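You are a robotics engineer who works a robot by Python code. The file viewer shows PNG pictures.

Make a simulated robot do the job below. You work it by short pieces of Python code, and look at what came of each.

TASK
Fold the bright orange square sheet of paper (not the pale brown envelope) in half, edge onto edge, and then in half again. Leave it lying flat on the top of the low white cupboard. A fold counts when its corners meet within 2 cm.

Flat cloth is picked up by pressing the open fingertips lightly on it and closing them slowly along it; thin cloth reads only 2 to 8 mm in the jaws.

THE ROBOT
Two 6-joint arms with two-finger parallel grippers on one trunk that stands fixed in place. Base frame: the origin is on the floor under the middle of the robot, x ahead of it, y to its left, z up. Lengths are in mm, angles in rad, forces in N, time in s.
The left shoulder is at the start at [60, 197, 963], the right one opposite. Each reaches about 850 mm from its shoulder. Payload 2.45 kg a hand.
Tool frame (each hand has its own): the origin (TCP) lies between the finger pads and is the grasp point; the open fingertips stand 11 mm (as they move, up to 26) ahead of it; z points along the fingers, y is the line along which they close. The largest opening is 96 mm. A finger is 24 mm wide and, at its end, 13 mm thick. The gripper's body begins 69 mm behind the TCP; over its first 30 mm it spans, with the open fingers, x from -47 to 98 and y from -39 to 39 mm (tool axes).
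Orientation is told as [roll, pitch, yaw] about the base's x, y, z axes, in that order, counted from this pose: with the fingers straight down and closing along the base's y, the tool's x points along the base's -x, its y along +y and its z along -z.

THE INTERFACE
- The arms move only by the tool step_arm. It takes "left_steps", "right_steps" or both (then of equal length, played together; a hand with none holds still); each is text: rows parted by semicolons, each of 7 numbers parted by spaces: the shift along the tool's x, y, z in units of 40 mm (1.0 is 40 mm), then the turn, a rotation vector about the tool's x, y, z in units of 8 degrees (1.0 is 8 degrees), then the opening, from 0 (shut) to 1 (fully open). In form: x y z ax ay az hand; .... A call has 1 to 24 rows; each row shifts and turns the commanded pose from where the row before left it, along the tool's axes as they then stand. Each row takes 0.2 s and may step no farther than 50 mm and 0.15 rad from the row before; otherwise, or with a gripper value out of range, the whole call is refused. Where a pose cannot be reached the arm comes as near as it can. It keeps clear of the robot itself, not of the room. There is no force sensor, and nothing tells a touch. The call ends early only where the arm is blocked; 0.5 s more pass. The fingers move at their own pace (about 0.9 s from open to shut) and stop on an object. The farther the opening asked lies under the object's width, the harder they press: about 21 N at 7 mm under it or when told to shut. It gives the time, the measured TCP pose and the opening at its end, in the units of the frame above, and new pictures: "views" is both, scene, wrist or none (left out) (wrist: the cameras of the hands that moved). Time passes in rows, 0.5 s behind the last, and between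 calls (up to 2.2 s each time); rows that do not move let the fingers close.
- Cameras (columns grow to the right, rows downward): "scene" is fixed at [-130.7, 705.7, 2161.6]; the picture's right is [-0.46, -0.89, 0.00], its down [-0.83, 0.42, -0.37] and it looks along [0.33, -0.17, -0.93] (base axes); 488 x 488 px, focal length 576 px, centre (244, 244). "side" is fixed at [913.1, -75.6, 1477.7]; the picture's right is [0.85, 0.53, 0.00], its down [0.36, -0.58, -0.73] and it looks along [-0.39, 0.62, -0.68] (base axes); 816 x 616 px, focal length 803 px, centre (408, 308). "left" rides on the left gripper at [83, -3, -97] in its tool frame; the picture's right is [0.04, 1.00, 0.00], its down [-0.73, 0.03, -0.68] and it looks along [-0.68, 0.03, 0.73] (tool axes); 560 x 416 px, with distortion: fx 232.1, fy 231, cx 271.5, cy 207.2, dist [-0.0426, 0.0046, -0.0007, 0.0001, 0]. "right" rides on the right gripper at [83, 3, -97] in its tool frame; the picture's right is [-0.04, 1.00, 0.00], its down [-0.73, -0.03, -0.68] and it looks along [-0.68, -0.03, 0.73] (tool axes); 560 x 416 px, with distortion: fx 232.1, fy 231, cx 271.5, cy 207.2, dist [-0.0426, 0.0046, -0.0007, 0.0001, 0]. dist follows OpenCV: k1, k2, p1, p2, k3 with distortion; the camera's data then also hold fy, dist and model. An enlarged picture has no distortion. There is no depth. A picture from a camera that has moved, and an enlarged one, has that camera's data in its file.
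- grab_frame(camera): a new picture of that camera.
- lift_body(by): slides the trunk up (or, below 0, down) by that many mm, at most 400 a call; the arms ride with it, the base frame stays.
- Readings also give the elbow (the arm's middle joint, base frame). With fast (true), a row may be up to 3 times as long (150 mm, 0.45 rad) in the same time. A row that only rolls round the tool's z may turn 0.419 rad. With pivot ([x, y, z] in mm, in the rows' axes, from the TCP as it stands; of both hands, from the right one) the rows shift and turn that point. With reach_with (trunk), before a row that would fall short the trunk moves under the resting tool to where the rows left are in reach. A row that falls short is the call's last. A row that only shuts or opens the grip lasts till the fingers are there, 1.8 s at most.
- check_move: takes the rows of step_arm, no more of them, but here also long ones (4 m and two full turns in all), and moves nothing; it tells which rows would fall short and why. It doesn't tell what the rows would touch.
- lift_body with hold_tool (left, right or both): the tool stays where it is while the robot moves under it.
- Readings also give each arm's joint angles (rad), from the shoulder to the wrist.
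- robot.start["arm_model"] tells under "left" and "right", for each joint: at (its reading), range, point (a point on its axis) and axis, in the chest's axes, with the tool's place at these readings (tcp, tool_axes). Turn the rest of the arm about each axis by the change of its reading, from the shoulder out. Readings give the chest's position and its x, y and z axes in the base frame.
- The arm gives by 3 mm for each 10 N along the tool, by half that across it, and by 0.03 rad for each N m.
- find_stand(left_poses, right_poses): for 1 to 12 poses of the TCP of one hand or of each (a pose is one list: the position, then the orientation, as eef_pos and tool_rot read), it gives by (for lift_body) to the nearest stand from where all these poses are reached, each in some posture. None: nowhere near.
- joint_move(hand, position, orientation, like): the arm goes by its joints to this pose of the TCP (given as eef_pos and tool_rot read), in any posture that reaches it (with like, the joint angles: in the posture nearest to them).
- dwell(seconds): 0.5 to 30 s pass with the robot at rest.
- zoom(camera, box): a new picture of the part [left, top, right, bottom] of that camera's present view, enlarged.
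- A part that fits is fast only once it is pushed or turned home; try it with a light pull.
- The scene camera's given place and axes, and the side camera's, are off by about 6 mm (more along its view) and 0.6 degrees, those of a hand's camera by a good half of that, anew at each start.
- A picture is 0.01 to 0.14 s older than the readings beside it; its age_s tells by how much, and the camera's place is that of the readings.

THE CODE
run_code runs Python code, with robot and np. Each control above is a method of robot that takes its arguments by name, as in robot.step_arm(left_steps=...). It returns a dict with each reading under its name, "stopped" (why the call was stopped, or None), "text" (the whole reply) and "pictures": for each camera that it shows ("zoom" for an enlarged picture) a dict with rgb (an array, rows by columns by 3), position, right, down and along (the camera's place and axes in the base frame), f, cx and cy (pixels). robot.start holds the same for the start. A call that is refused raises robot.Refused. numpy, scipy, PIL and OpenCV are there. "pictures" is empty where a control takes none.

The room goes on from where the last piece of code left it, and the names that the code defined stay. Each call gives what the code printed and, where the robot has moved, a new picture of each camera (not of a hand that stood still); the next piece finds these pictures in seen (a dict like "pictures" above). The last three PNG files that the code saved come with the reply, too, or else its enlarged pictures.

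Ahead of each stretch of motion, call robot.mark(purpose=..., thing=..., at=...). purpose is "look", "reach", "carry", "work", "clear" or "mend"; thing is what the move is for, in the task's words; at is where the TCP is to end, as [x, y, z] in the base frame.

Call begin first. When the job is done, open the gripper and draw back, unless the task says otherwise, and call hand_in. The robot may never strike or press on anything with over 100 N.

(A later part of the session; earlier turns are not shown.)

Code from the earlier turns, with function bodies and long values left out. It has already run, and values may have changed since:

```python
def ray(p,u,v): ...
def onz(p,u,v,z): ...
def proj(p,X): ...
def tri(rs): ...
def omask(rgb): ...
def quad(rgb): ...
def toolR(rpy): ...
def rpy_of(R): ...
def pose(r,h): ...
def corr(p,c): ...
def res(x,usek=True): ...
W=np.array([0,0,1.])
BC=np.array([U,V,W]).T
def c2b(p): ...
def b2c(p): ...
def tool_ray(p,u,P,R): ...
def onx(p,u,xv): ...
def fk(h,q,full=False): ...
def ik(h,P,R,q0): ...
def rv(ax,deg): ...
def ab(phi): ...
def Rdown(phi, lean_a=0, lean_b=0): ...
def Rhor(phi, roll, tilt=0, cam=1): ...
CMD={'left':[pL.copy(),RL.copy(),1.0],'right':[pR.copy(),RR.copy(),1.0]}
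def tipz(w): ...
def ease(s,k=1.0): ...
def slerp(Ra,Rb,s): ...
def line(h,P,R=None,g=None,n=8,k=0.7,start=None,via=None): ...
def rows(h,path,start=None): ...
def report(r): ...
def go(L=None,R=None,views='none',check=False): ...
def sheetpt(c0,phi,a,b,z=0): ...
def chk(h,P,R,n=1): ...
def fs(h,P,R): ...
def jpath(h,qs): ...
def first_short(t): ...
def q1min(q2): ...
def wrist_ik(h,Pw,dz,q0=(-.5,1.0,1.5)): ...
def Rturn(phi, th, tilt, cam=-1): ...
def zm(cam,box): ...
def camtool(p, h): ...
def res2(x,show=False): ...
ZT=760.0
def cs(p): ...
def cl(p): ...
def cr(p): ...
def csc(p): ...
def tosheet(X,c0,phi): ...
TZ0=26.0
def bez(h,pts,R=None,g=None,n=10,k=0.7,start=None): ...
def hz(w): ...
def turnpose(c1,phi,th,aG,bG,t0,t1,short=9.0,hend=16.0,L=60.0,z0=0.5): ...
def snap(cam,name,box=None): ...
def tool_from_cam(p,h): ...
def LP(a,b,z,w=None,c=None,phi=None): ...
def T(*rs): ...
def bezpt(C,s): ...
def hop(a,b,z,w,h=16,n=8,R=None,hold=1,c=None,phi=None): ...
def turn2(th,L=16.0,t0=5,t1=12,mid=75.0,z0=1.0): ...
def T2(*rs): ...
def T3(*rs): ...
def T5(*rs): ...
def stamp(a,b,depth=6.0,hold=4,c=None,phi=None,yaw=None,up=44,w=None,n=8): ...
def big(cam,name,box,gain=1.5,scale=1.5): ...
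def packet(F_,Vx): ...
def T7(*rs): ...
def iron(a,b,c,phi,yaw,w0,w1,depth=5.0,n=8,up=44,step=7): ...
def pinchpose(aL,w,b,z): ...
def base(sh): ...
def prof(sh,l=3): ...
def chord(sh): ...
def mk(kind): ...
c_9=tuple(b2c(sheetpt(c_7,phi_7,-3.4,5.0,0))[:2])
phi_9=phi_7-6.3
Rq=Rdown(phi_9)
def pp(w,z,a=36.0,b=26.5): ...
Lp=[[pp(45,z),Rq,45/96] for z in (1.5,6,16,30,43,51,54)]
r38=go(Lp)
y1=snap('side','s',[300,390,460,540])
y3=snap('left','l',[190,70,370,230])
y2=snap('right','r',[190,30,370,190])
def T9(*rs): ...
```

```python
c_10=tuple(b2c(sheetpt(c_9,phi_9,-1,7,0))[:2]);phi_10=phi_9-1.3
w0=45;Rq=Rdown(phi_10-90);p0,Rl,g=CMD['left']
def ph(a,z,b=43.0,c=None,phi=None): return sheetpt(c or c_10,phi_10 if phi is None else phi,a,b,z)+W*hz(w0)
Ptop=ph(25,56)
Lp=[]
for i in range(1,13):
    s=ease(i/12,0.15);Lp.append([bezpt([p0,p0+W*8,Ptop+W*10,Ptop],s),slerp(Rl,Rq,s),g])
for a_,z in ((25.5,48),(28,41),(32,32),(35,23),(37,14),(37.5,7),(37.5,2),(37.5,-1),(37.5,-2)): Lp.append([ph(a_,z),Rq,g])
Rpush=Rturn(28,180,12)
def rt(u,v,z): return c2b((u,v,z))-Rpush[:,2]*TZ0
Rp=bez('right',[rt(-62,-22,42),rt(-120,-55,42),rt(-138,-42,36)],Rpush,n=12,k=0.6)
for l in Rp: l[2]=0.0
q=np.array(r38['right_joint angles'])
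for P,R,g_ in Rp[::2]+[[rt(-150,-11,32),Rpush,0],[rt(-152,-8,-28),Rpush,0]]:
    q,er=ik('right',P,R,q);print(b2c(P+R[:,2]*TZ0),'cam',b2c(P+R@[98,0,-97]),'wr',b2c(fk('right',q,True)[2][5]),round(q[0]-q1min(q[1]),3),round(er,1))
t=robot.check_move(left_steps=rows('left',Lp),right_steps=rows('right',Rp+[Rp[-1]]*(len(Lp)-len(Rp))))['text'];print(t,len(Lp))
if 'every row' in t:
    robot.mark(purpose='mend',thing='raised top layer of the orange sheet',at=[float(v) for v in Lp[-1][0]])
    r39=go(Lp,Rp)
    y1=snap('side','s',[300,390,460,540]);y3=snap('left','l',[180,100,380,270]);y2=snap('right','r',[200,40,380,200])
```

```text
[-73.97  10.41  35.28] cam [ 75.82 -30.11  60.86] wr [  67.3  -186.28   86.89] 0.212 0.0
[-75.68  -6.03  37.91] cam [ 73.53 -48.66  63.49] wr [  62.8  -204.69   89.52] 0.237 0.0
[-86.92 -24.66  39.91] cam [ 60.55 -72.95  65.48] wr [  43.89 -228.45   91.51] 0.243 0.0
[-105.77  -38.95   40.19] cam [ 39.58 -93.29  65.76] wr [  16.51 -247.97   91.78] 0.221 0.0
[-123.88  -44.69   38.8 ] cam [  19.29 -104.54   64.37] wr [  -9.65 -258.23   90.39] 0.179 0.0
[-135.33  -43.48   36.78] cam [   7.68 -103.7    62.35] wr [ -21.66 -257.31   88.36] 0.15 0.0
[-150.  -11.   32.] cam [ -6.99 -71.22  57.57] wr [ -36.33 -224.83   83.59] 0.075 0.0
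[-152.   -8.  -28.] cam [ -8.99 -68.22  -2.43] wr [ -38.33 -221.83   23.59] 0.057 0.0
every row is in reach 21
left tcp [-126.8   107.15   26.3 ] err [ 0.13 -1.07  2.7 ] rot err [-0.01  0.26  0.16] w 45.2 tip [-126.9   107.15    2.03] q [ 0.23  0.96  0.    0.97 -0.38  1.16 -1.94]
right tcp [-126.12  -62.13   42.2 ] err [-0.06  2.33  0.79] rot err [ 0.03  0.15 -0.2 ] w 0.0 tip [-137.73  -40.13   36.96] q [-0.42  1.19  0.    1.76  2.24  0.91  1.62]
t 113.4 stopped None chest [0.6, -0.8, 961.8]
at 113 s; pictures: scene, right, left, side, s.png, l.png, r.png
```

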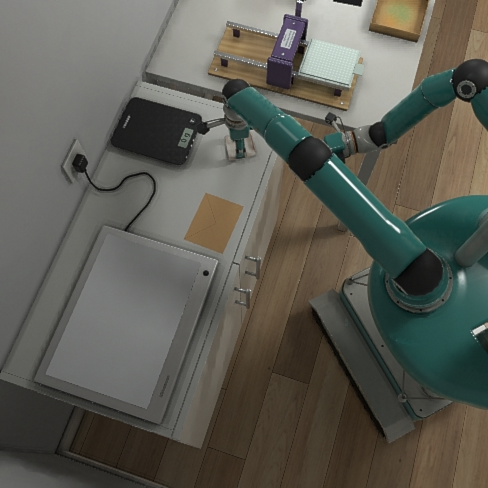

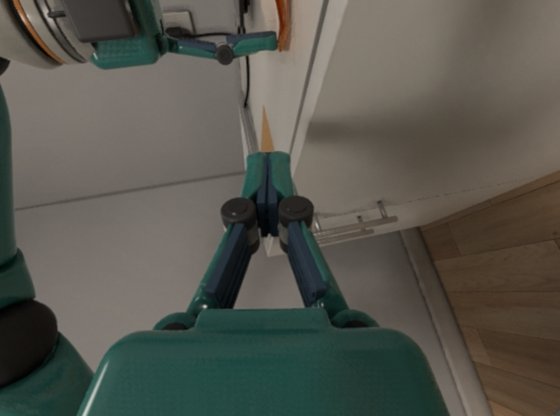

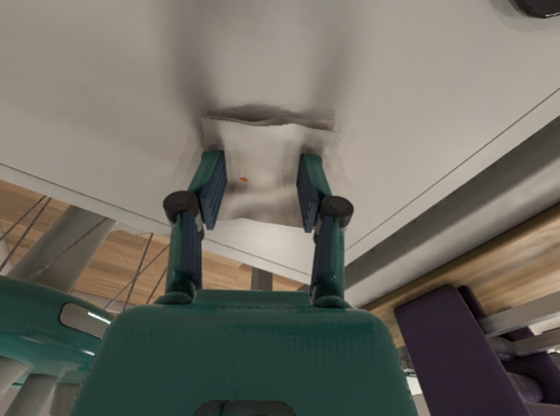

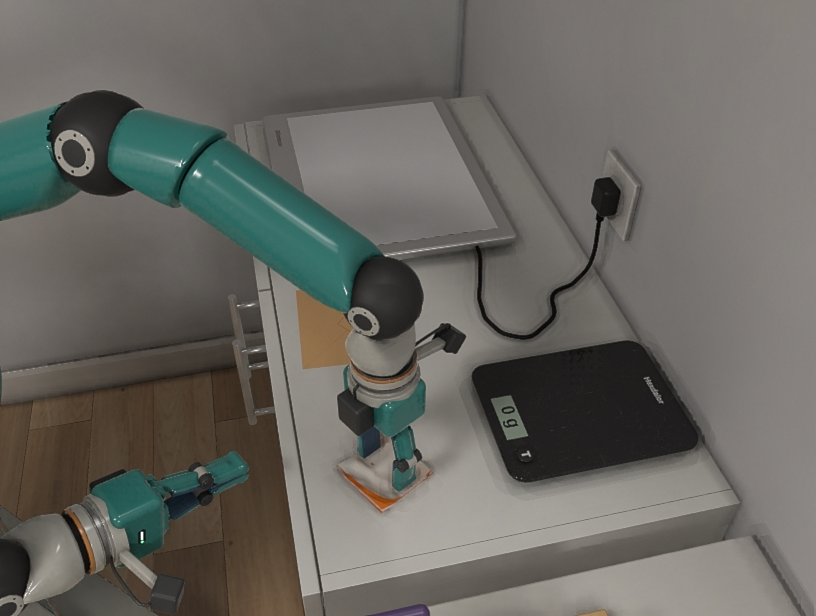

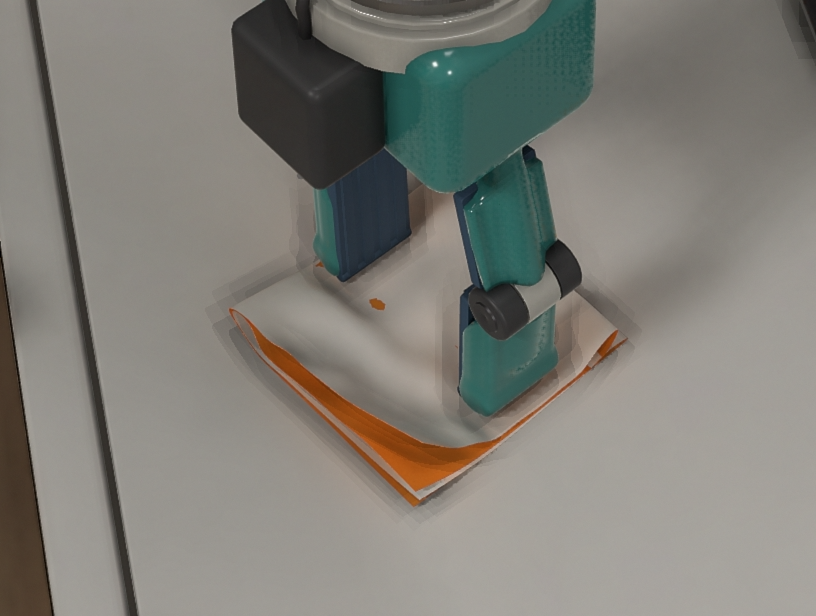

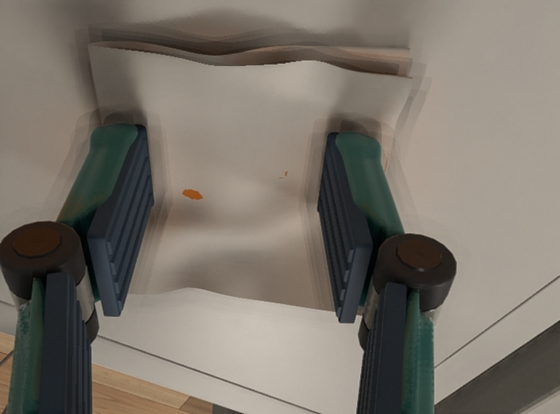

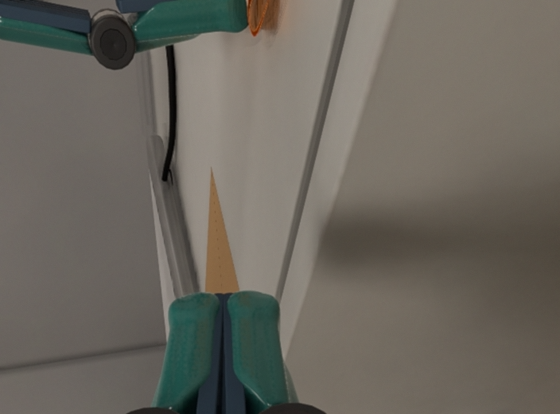

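```python
import inspect
y1=big('side','y1',[280,370,480,560],1.0,1.3)
y3=big('left','y3',[160,90,400,290],1.2,1.3)
y2=snap('right','y2')
print(y1['rgb'].shape,y3['rgb'].shape)
```

```text
(616, 816, 3) (414, 560, 3)
at 113 s; pictures: y1.png, y3.png, y2.png
```

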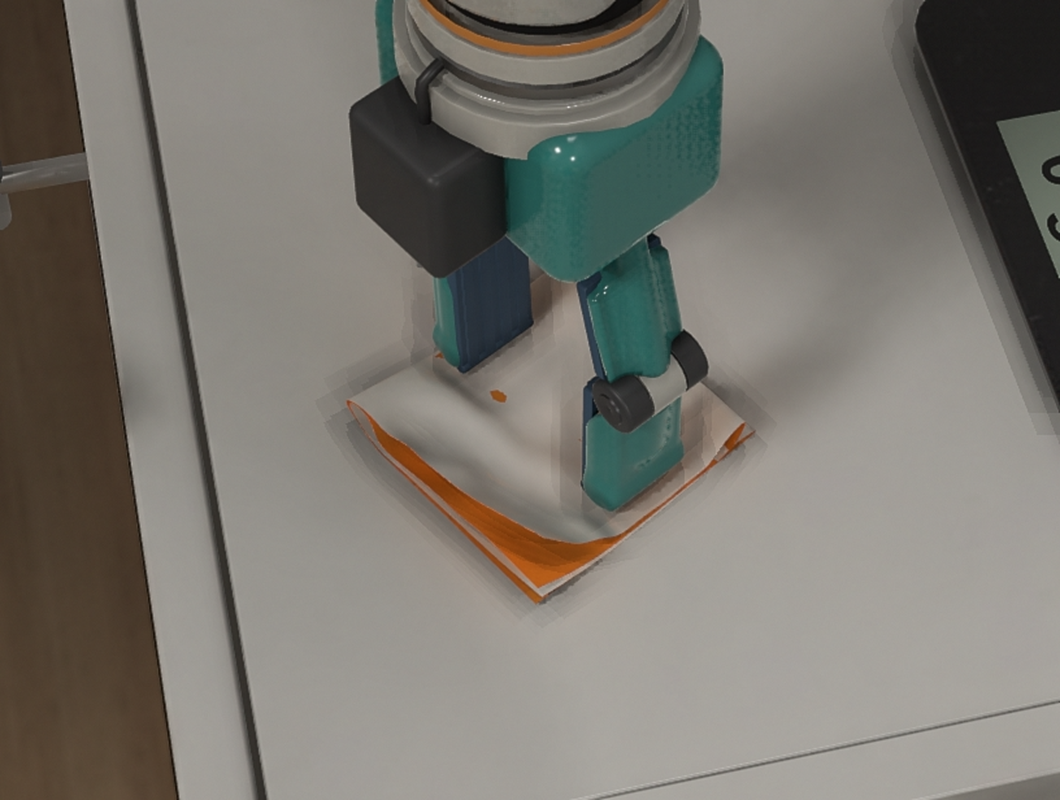

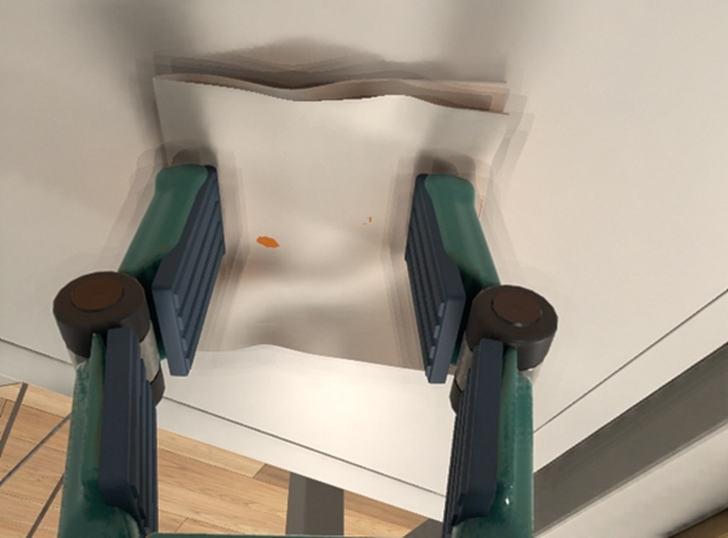

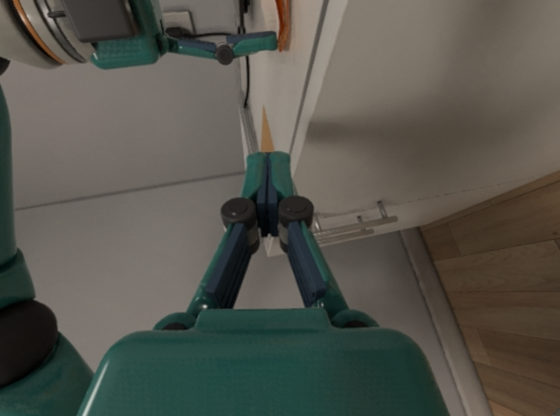

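```python
s=1.3
S=cs(y1);Lc=cl(y3)
# side picks
pts={'crease front':(347,403),'P1 front-right':(541,602),'rear-right low':(755,430),'rear-right top':(745,422)}
for k,(u,v) in pts.items():
    for z in (0.5,3,6,10):
        print(k,z,np.round(b2c(onz(S,u/s,v/s,ZT+z)),1))
for k,(u,v) in {'vertex':(153,76),'rr low':(506,83),'rr top':(510,114)}.items():
    for z in (0.5,3,6):
        print('L',k,z,np.round(b2c(onz(Lc,u/s,v/s,ZT+z)),1))
X,e=tri([ray(S,755/s,430/s),ray(Lc,506/s,83/s)]);print(np.round(b2c(X),1),e)
X,e=tri([ray(S,745/s,422/s),ray(Lc,510/s,114/s)]);print(np.round(b2c(X),1),e)
X,e=tri([ray(S,498/s,396/s),ray(Lc,267/s,242/s)]);print('spot',np.round(b2c(X),1),e)
print(np.round(b2c(CMD['left'][0]),1))
```

```text
crease front 0.5 [-141.7   55.5    0.5]
crease front 3 [-139.9   55.3    3. ]
crease front 6 [-137.7   55.2    6. ]
crease front 10 [-134.7   54.9   10. ]
P1 front-right 0.5 [-72.9  91.8   0.5]
P1 front-right 3 [-71.3  91.5   3. ]
P1 front-right 6 [-69.4  91.2   6. ]
P1 front-right 10 [-66.9  90.7  10. ]
rear-right low 0.5 [-110.   155.     0.5]
rear-right low 3 [-108.3  154.5    3. ]
rear-right low 6 [-106.2  153.9    6. ]
rear-right low 10 [-103.4  153.1   10. ]
rear-right top 0.5 [-112.9  153.1    0.5]
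rear-right top 3 [-111.2  152.6    3. ]
rear-right top 6 [-109.1  152.     6. ]
rear-right top 10 [-106.3  151.3   10. ]
L vertex 0.5 [-172.   118.5    0.5]
L vertex 3 [-171.8  119.7    3. ]
L vertex 6 [-171.6  121.2    6. ]
L rr low 0.5 [-109.2  154.9    0.5]
L rr low 3 [-110.3  155.4    3. ]
L rr low 6 [-111.6  156.     6. ]
L rr top 0.5 [-104.   150.3    0.5]
L rr top 3 [-105.2  150.9    3. ]
L rr top 6 [-106.6  151.6    6. ]
[-109.5  154.9    1.2] [np.float64(0.08088263277427546), np.float64(0.08088263277432331)]
[-107.6  151.9    8. ] [np.float64(0.2279541818230575), np.float64(0.22795418182303145)]
spot [-133.8   93.6    1.8] [np.float64(0.39156686221012893), np.float64(0.3915668622100689)]
[-126.9  108.2   23.6]
at 113 s; pictures: none, as the robot has not moved
```

```python
c_11,phi_11=(-136.5,55.5),29.0
tc=tosheet(CMD['left'][0],c_11,phi_11);print(tc)
c_T,phi_T=(-177.5,-25.0),0.0
Pe=sheetpt(c_T,phi_T,tc[0],tc[1],0)+W*(hz(w0)-1.7)
Re=Rdown(phi_10-90-(phi_11-phi_T))
Lp=line('left',Pe,Re,n=12,k=0.8)
print(np.round(b2c(Pe),1))
print(robot.check_move(left_steps=rows('left',Lp))['text'])
```

```text
[33.94 41.47 23.6 ]
[-143.6   16.5   23.9]
every row is in reach
at 113 s; pictures: scene, side
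```

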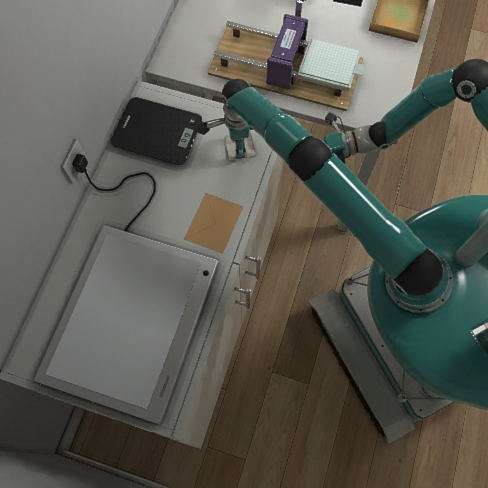

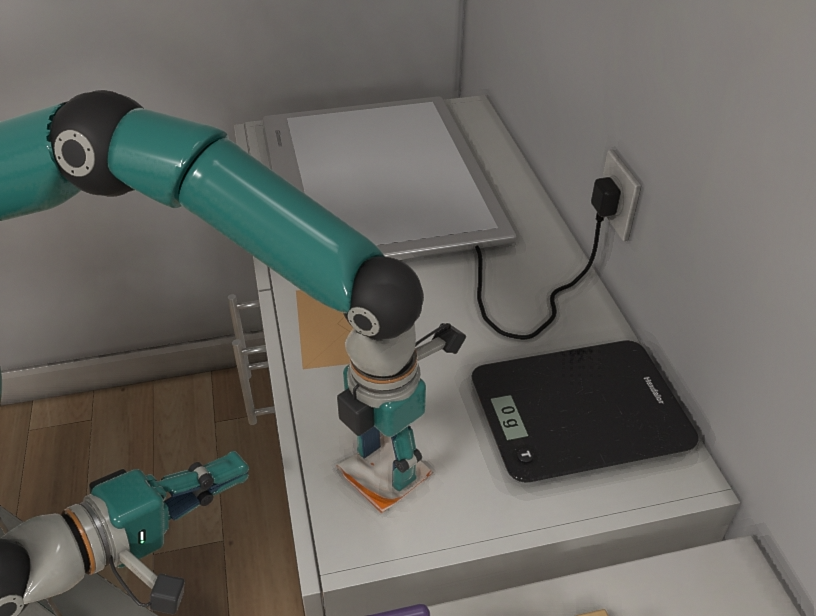

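```python
robot.mark(purpose='mend',thing='folded orange sheet of paper',at=[float(x) for x in Pe])
r=go(L=Lp)
z1=big('side','z1',[220,390,420,580],1.0,1.3)
z3=big('left','z3',[160,90,400,290],1.2,1.3)
z2=big('right','z2',[190,20,370,200],1.4,1.3)
```

```text
left tcp [-141.89   16.83   25.9 ] err [1.68 0.35 2.  ] rot err [ 0.34 -0.12  0.17] w 45.4 tip [-141.84   16.97    1.65] q [ 0.17  0.71  0.    1.55 -0.46  0.87 -2.23]
right tcp [-126.12  -61.99   42.1 ] err [-0.06  2.47  0.69] rot err [ 0.03  0.15 -0.2 ] w 0.0 tip [-137.73  -39.99   36.86] q [-0.42  1.19  0.    1.76  2.24  0.91  1.62]
t 116.4 stopped None chest [0.8, -0.6, 961.7]
at 116 s; pictures: scene, left, side, z1.png, z3.png, z2.png
```

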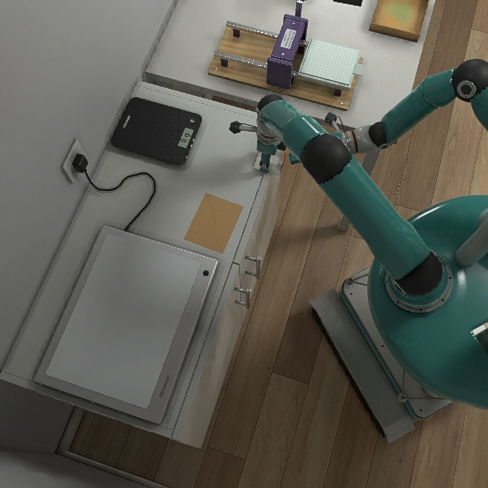

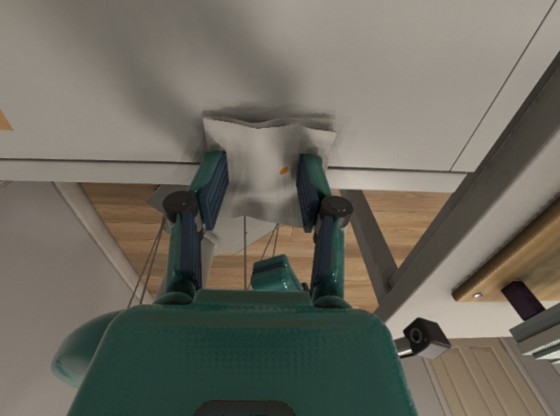

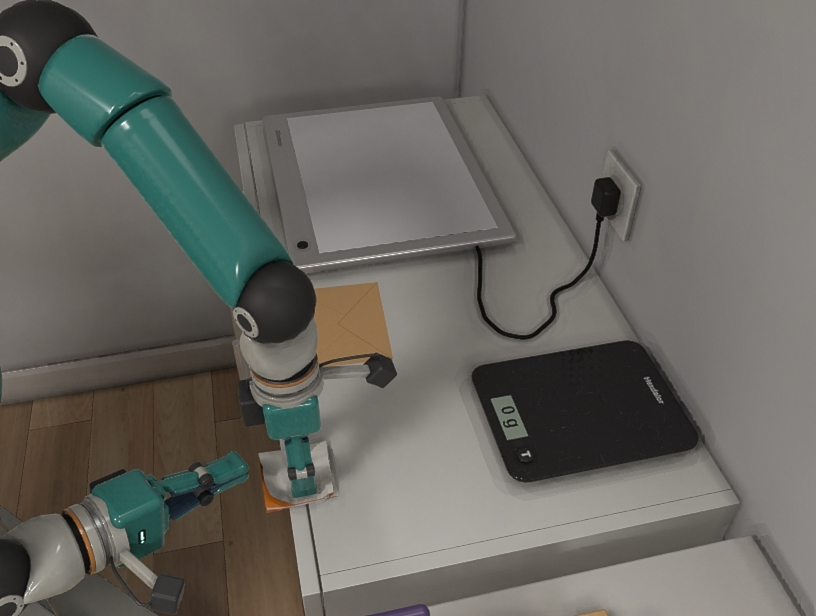

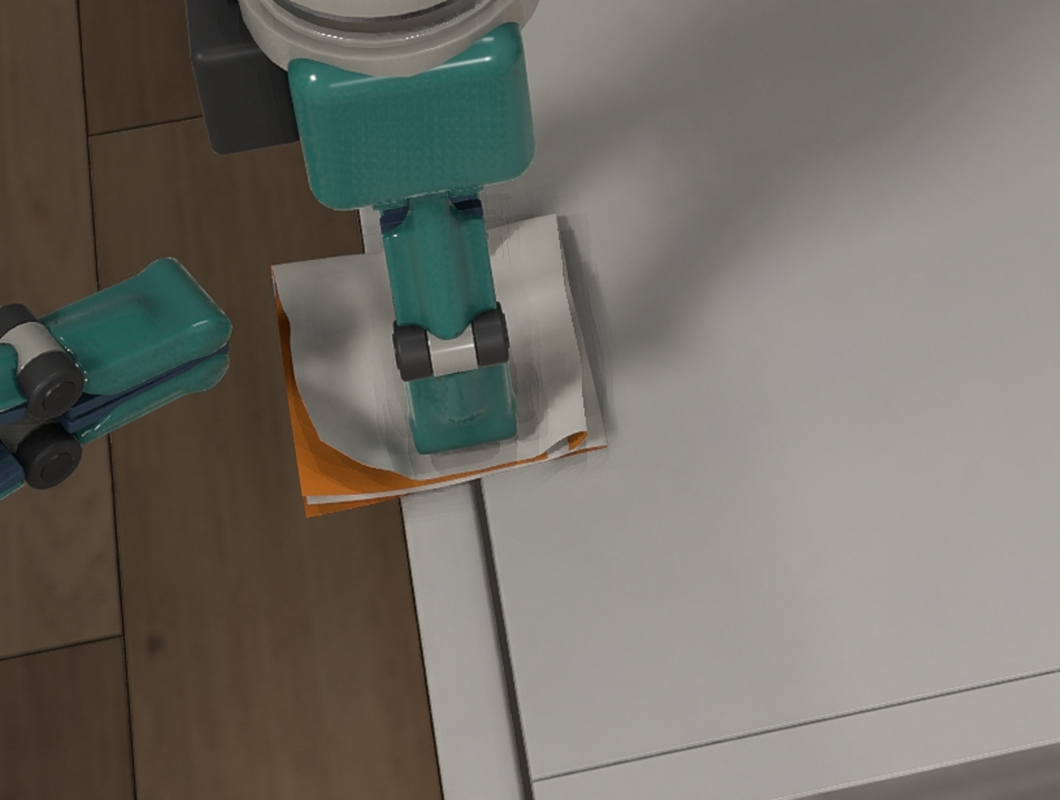

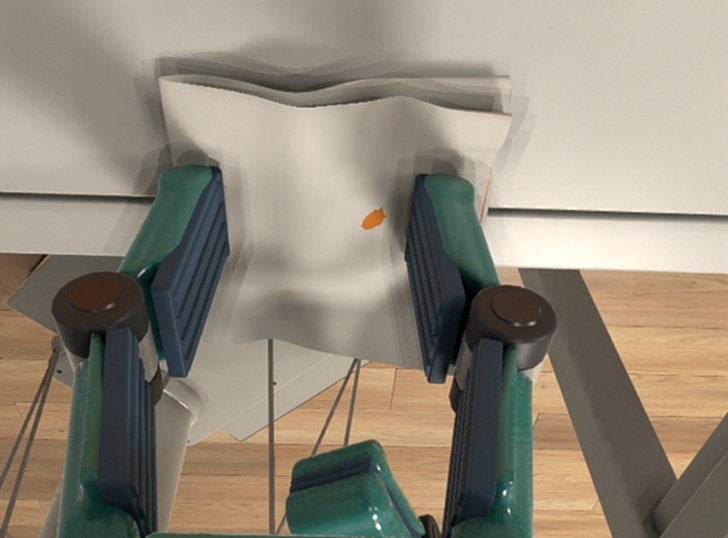

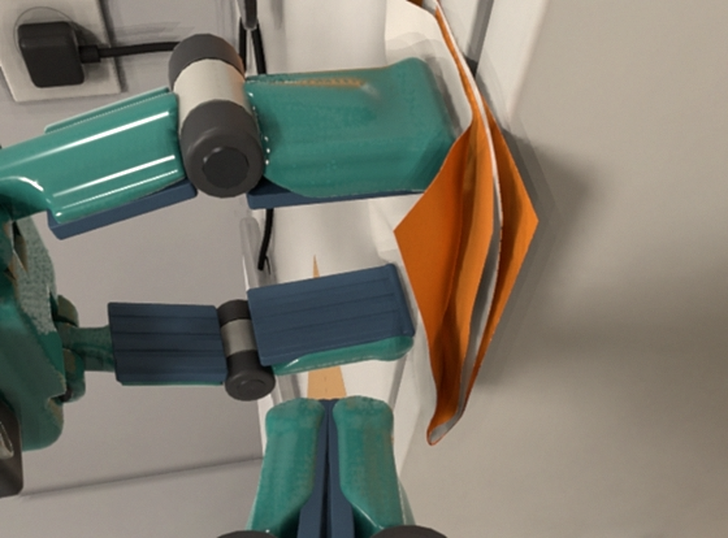

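```python
S=cs(z1);Rr=cr(z2);Lc=cl(z3)
for k,(a_,b_) in {'P4':((322,441),(394,232)),'P1':((306,517),(538,221)),'crease':((272,266),(430,445)),'P2/3':((305,500),(497,228))}.items():
    X,e=tri([ray(S,a_[0]/s,a_[1]/s),ray(Rr,b_[0]/s,b_[1]/s)]);print(k,np.round(b2c(X),1),np.round(e,1))
for k,(a_,b_) in {'rr low':((607,446),(510,77)),'rr top':((587,431),(513,114)),'vertex':((556,214),(160,76))}.items():
    X,e=tri([ray(S,a_[0]/s,a_[1]/s),ray(Lc,b_[0]/s,b_[1]/s)]);print(k,np.round(b2c(X),1),np.round(e,1))
# door edge check
for u,v in [(402,500),(441,795),(361,210)]: print('door edge',np.round(b2c(onz(S,u/s,v/s,ZT-2.3)),1))
print(np.round(Rpush.T@BC,2))
```

```text
P4 [-107.   -16.9   20.7] [0.3 0.3]
P1 [-101.9  -23.7   -2.4] [0. 0.]
crease [-175.7  -24.6    2.9] [0.2 0.2]
P2/3 [-102.4  -23.3    4.6] [0.3 0.3]
rr low [-103.6   50.7    0.5] [0.3 0.3]
rr top [-103.6   46.3    8.3] [0.2 0.2]
vertex [-174.1   49.6    4.5] [0.2 0.2]
door edge [-101.4   -0.4   -2.3]
door edge [-21.5  -1.2  -2.3]
door edge [-192.6   -0.1   -2.3]
[[ 0.88  0.47  0.  ]
 [ 0.1  -0.18 -0.98]
 [-0.46  0.86 -0.21]]
at 116 s; pictures: none, as the robot has not moved
```

```python
Rp=bez('right',[rt(-144,-14,42),rt(-148,-6,40),rt(-148,-8,24)],Rpush,n=6,k=0.5)
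Rp+=line('right',rt(-148,-10.5,-22),Rpush,n=8,k=0.5,start=Rp[-1])
for p in Rp: print(np.round(b2c(p[0]+p[1][:,2]*TZ0),1))
print(robot.check_move(right_steps=rows('right',Rp))['text'])
for px in [(410,295),(425,360),(437,410)]:
    o,d=ray(Rr,px[0]/s,px[1]/s);o=b2c(o);d=d@BC
    for v in (-19,-22): print(px,np.round(o+d*(v-o[1])/d[1],1))
```

```text
[-140.1  -32.7   37.8]
[-142.8  -22.1   39.1]
[-145.3  -13.7   38.2]
[-147.    -9.1   34.7]
[-147.8   -7.7   29.2]
[-148.   -8.   24.]
[-148.    -8.2   20.1]
[-148.    -8.5   14.7]
[-148.    -8.9    8.1]
[-148.    -9.3    1. ]
[-148.    -9.6   -6.1]
[-148.   -10.   -12.7]
[-148.   -10.3  -18.1]
[-148.   -10.5  -22. ]
every row is in reach
(410, 295) [-121.8  -19.    16. ]
(410, 295) [-118.2  -22.    17.3]
(425, 360) [-144.3  -19.     8.7]
(425, 360) [-139.9  -22.    10.3]
(437, 410) [-167.6  -19.     1.1]
(437, 410) [-162.4  -22.     2.9]
at 116 s; pictures: scene, side
```

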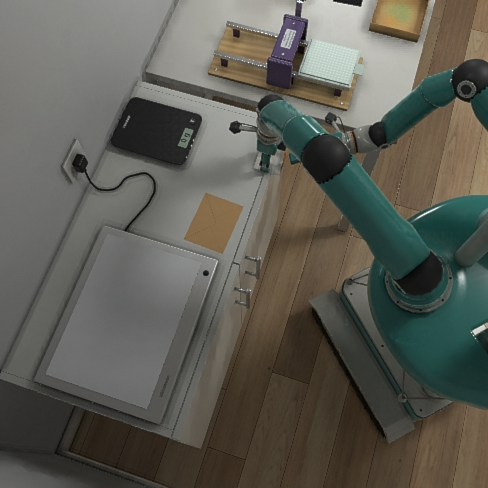

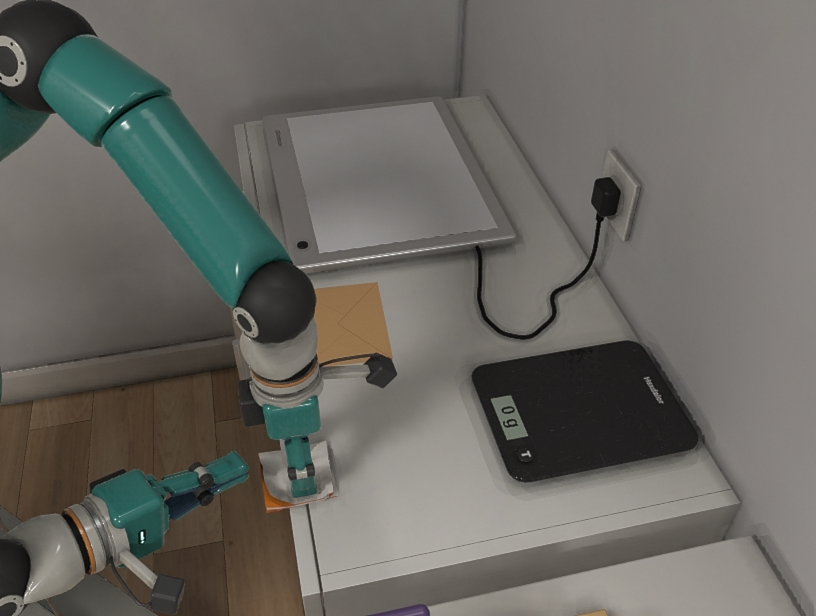

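```python
Rp=bez('right',[rt(-144,-14,40),rt(-148,-8,38),rt(-148,-9.5,24)],Rpush,n=6,k=0.5)
Rp+=line('right',rt(-148,-11,-22),Rpush,n=8,k=0.5,start=Rp[-1])
robot.mark(purpose='mend',thing='folded orange sheet of paper',at=[float(x) for x in Rp[-1][0]])
r=go(R=Rp)
z1=big('side','z1',[220,390,420,580],1.0,1.3)
z3=big('left','z3',[160,90,400,290],1.2,1.3)
z2=big('right','z2',[150,20,370,220],1.4,1.3)
```

```text
left tcp [-142.45   16.69   26.  ] err [1.11 0.21 2.1 ] rot err [ 0.17 -0.12  0.17] w 45.4 tip [-142.4    16.76    1.75] q [ 0.17  0.71  0.    1.55 -0.46  0.88 -2.23]
right tcp [-136.64  -31.7   -15.  ] err [-0.58  1.76  1.59] rot err [ 0.18  0.23 -0.09] w 0.0 tip [-148.3    -9.7   -20.17] q [-0.43  1.4   0.    1.54  2.23  0.9   1.64]
t 119.4 stopped None chest [0.4, -0.8, 961.7]
at 119 s; pictures: scene, right, side, z1.png, z3.png, z2.png
```

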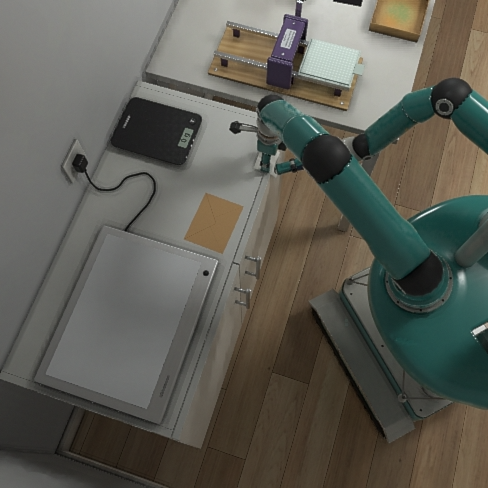

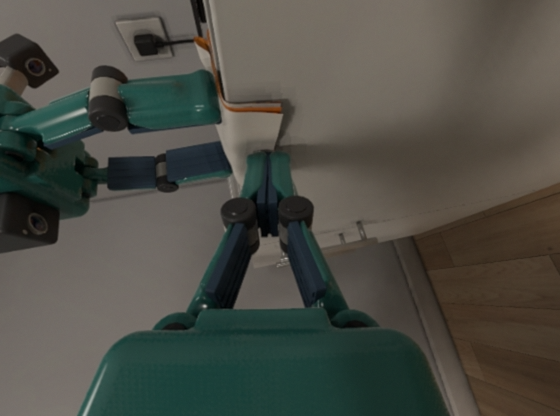

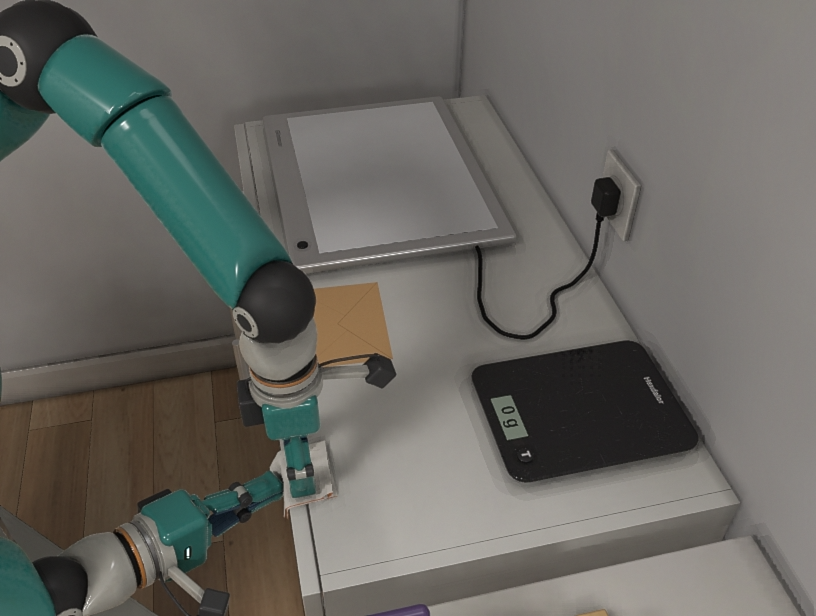

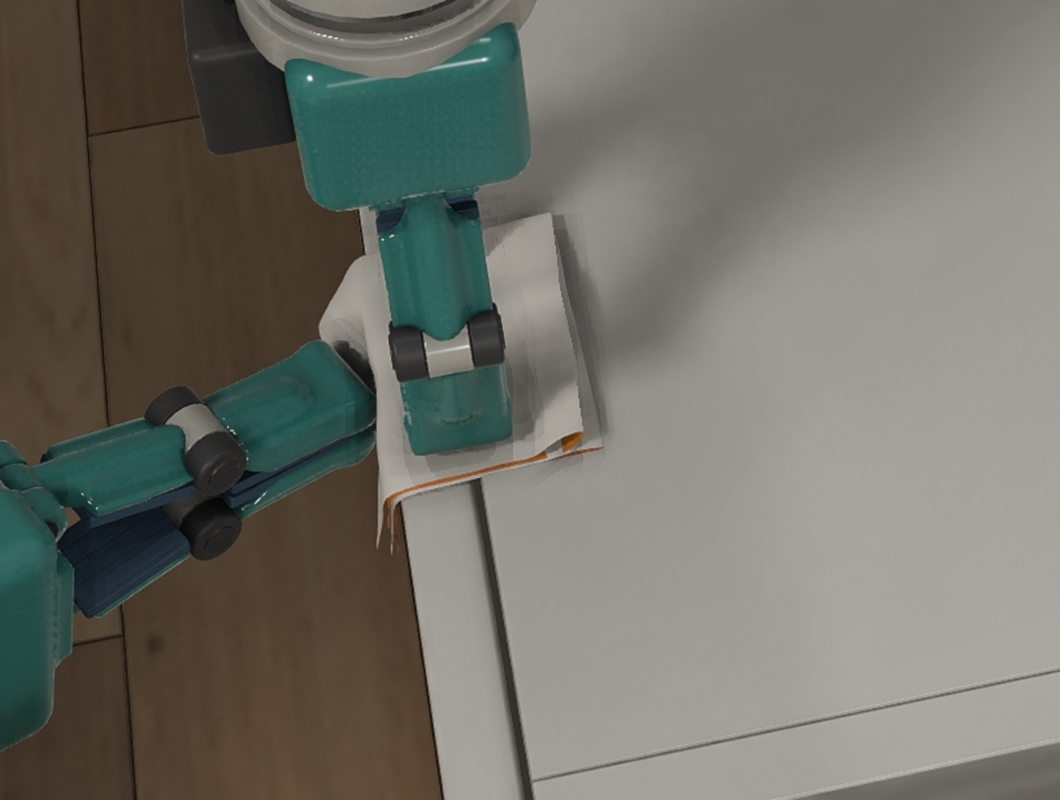

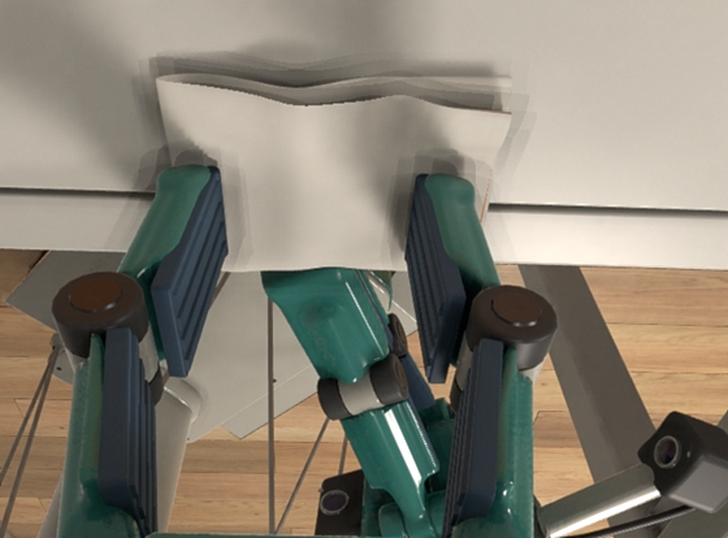

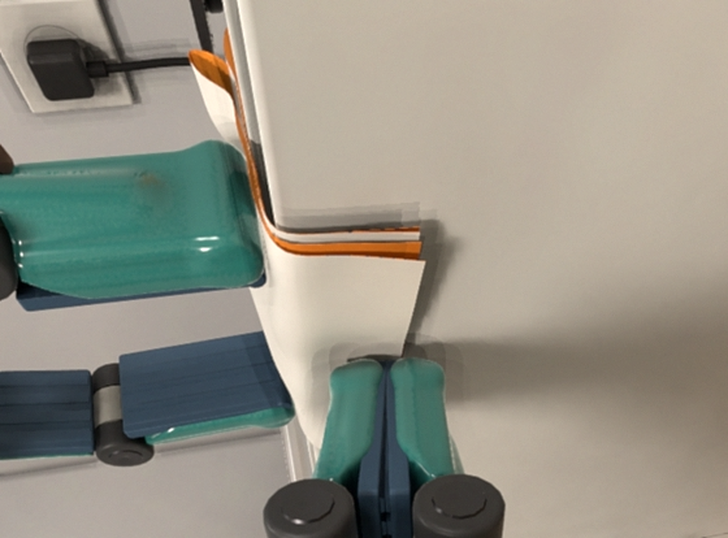

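```python
Rp=line('right',rt(-138,-42,-20),Rpush,n=5,k=0.7)
print(robot.check_move(right_steps=rows('right',Rp))['text'])
robot.mark(purpose='clear',thing='folded orange sheet of paper',at=[float(x) for x in Rp[-1][0]])
r=go(R=Rp)
z1=big('side','z1',[220,390,420,580],1.0,1.3)
z3=big('left','z3',[160,90,400,290],1.2,1.3)
z2=big('right','z2',[150,0,350,170],1.4,1.3)
```

```text
every row is in reach
left tcp [-142.38   16.76   25.9 ] err [1.18 0.28 2.  ] rot err [ 0.17 -0.12  0.17] w 45.4 tip [-142.33   16.83    1.65] q [ 0.17  0.71  0.    1.55 -0.46  0.88 -2.23]
right tcp [-125.69  -63.26  -14.8 ] err [ 0.37  1.19 -0.21] rot err [ 0.11  0.12 -0.15] w 0.0 tip [-137.32  -41.27  -20.02] q [-0.38  1.34  0.    1.68  2.23  0.95  1.57]
t 120.8 stopped None chest [0.5, -0.7, 961.7]
at 123 s; pictures: scene, right, side, z1.png, z3.png, z2.png
```

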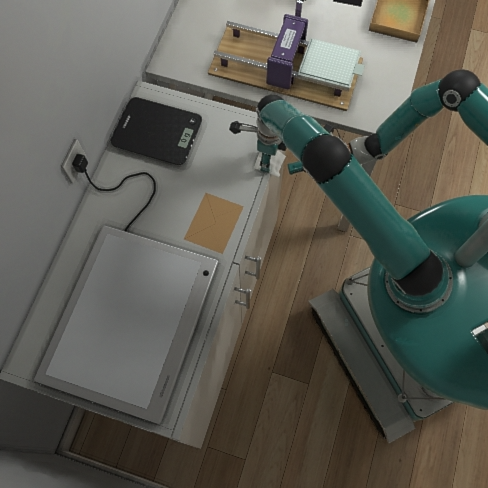

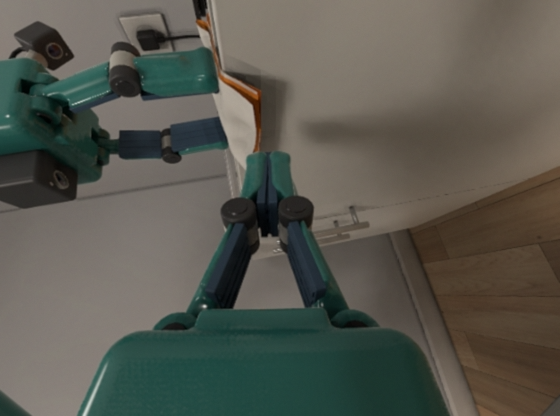

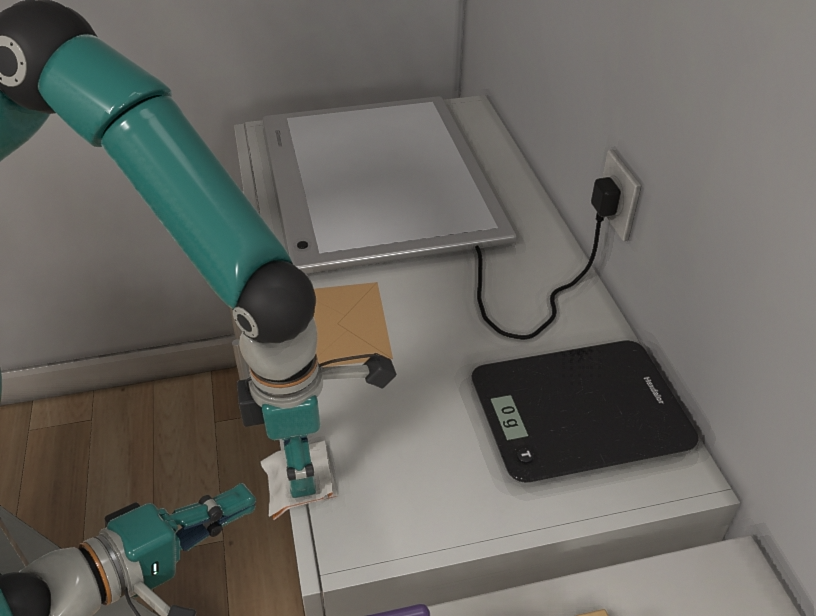

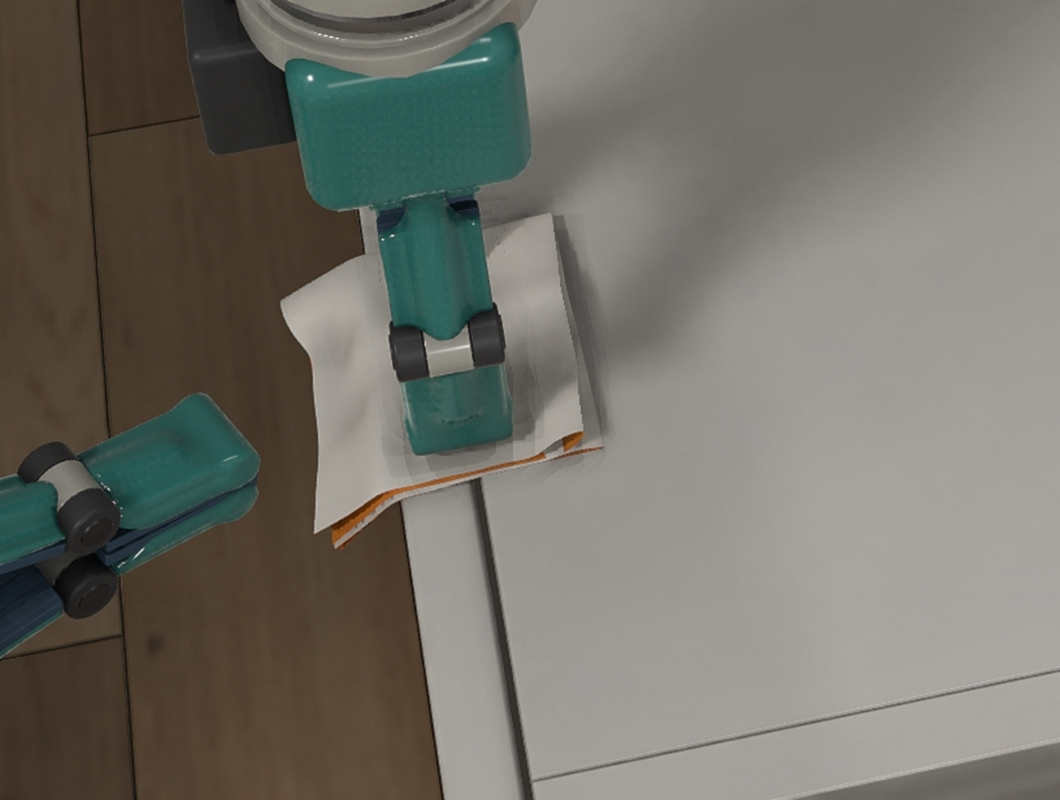

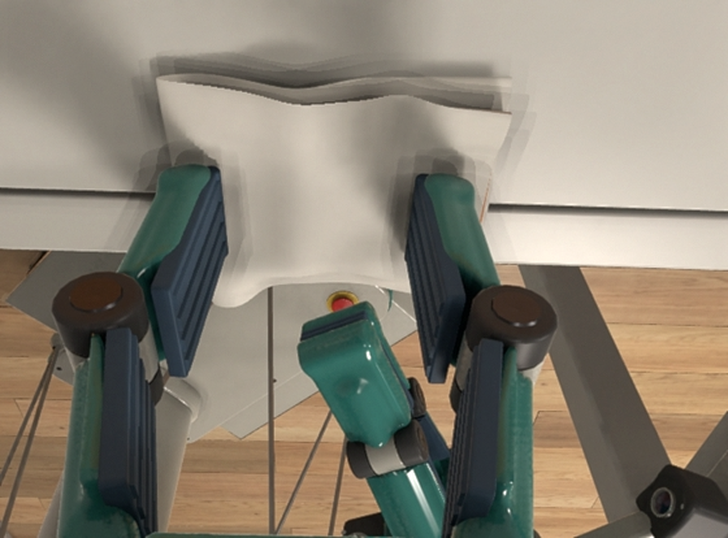

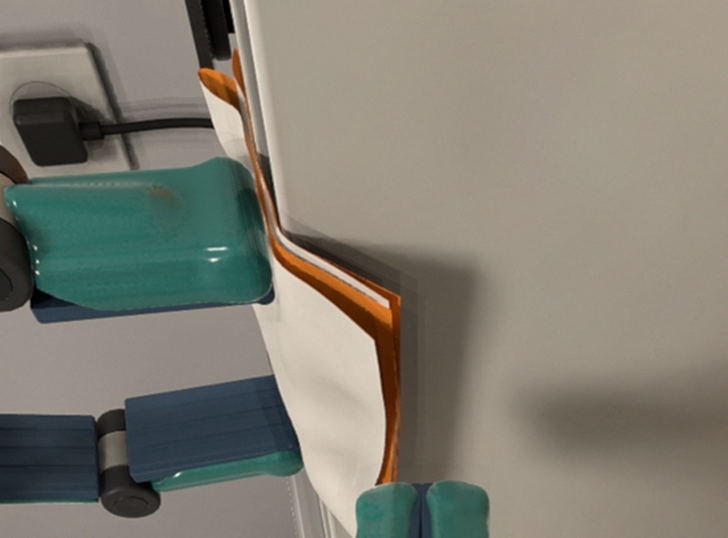

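```python
S=cs(z1);Rr=cr(z2);Lc=cl(z3)
for k,(a_,b_) in {'P4':((315,534),(374,340)),'P1':((343,549),(400,296)),'P2/3':((335,546),(389,305))}.items():
    X,e=tri([ray(S,a_[0]/s,a_[1]/s),ray(Rr,b_[0]/s,b_[1]/s)]);x=b2c(X);print(k,np.round(x,1),np.round(e,1),np.degrees(np.arctan2(-x[2]-0.5,-x[1])))
for px in [(281,302),(311,358),(318,440)]:
    o,d=ray(S,px[0]/s,px[1]/s);o=b2c(o);d=d@BC
    ts=np.linspace(600,1000,4001);P=o+ts[:,None]*d;rr=np.hypot(P[:,1],P[:,2]+0.5);i=np.where((np.abs(rr-24.5)<0.1)&(P[:,2]<5))[0]
    print(px,np.round(P[i[0]],1) if len(i) else rr.min(), np.degrees(np.arctan2(-P[i[0],2]-0.5,-P[i[0],1])) if len(i) else '')
q=big('side','q',[245,440,335,530],1.0,1.2)
```

```text
P4 [-104.3  -22.9  -13.1] [0.5 0.5] 28.877584355082657
P1 [-102.1  -16.8  -18.6] [0.4 0.4] 47.034061822618426
P2/3 [-102.   -18.6  -16.4] [0.4 0.4] 40.593331992781735
(281, 302) [-170.6  -23.7   -6.2] 13.502164523171809
(311, 358) [-159.   -18.4  -16.6] 41.15502309617218
(318, 440) [-132.8  -19.2  -15.6] 38.23724243362731
at 125 s; pictures: q.png
```

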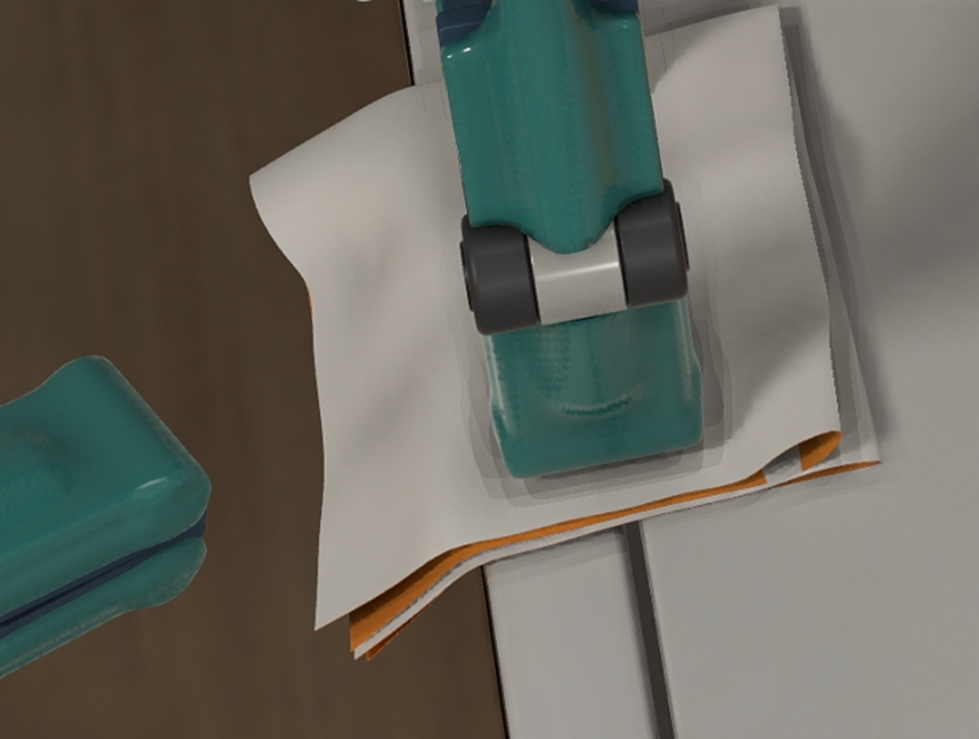

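```python
def rt2(u,v,z,R): return c2b((u,v,z))-R[:,2]*TZ0
for yaw,uu in [(28,-179),(34,-179),(38,-178)]:
    R2=Rturn(yaw,180,12)
    Rp=bez('right',[rt2(-142,-44,20,R2),rt2(-165,-25,32,R2),rt2(uu,-9.5,30,R2),rt2(uu,-10,14,R2)],R2,n=9,k=0.5)
    Rp+=line('right',rt2(uu,-11,-20,R2),R2,n=7,k=0.5,start=Rp[-1])
    print(yaw,robot.check_move(right_steps=rows('right',Rp))['text'])
```

```text
28 right hand would fall short: row 9, 10, 11, 12, 13, 16 (row 9: the arm would meet the robot's body; short by 3.0 mm and 0.0 rad; the last pose is in reach with the trunk moved by -50.0 mm; with reach_with the robot looks for a place from which the rows are in reach)
34 every row is in reach
38 every row is in reach
at 128 s; pictures: scene, side
```

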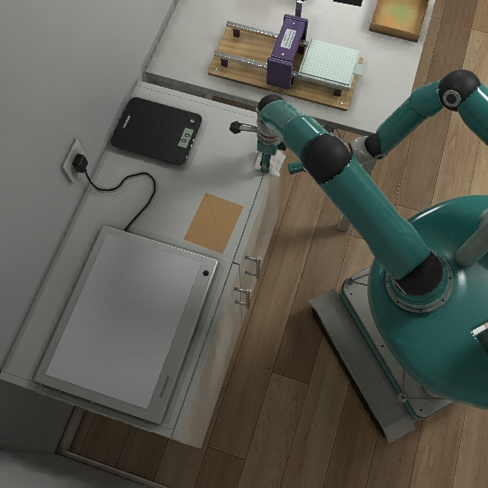

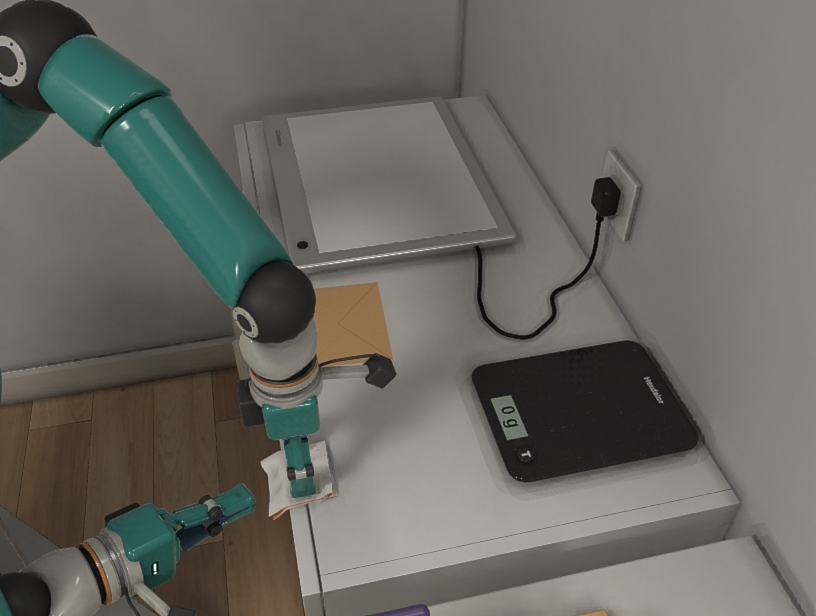

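```python
R2=Rturn(36,180,12);uu=-180
Rp=bez('right',[rt2(-142,-46,22,R2),rt2(-165,-27,32,R2),rt2(uu,-10.5,32,R2),rt2(uu,-10.5,15,R2)],R2,n=9,k=0.5)
Rp+=line('right',rt2(uu,-11.5,-21,R2),R2,n=7,k=0.5,start=Rp[-1])
for p in Rp: print(np.round(b2c(p[0]+p[1][:,2]*TZ0),1))
t=robot.check_move(right_steps=rows('right',Rp))['text'];print(t)
if t.startswith('every row'):
    robot.mark(purpose='mend',thing='folded orange sheet of paper',at=[float(x) for x in Rp[-1][0]])
    r=go(R=Rp)
    z1=big('side','z1',[220,410,380,560],1.0,1.3)
    z3=big('left','z3',[160,90,400,290],1.2,1.3)
    z2=big('right','z2',[150,20,370,220],1.4,1.3)
```

```text
[-138.9  -42.    -8.8]
[-142.3  -40.3    3.9]
[-148.6  -36.2   15. ]
[-156.8  -30.1   22.8]
[-165.3  -23.3   26.6]
[-172.5  -17.3   26.7]
[-177.4  -13.2   23.9]
[-179.5  -11.    19.4]
[-180.   -10.5   15. ]
[-180.   -10.6   11.4]
[-180.   -10.7    6.3]
[-180.   -10.9    0.2]
[-180.   -11.1   -6.2]
[-180.   -11.3  -12.3]
[-180.   -11.4  -17.4]
[-180.   -11.5  -21. ]
every row is in reach
left tcp [-142.52   16.62   26.  ] err [1.04 0.14 2.1 ] rot err [ 0.17 -0.12  0.17] w 45.4 tip [-142.47   16.69    1.75] q [ 0.17  0.71  0.    1.55 -0.46  0.88 -2.23]
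right tcp [-165.7   -31.41  -14.7 ] err [-0.65  0.67  0.89] rot err [0.14 0.17 0.05] w 0.0 tip [-180.35  -11.29  -19.9 ] q [-0.45  1.42  0.    1.46  2.04  0.89  1.78]
t 131.8 stopped None chest [0.3, -0.9, 961.6]
at 132 s; pictures: scene, right, side, z1.png, z3.png, z2.png
```

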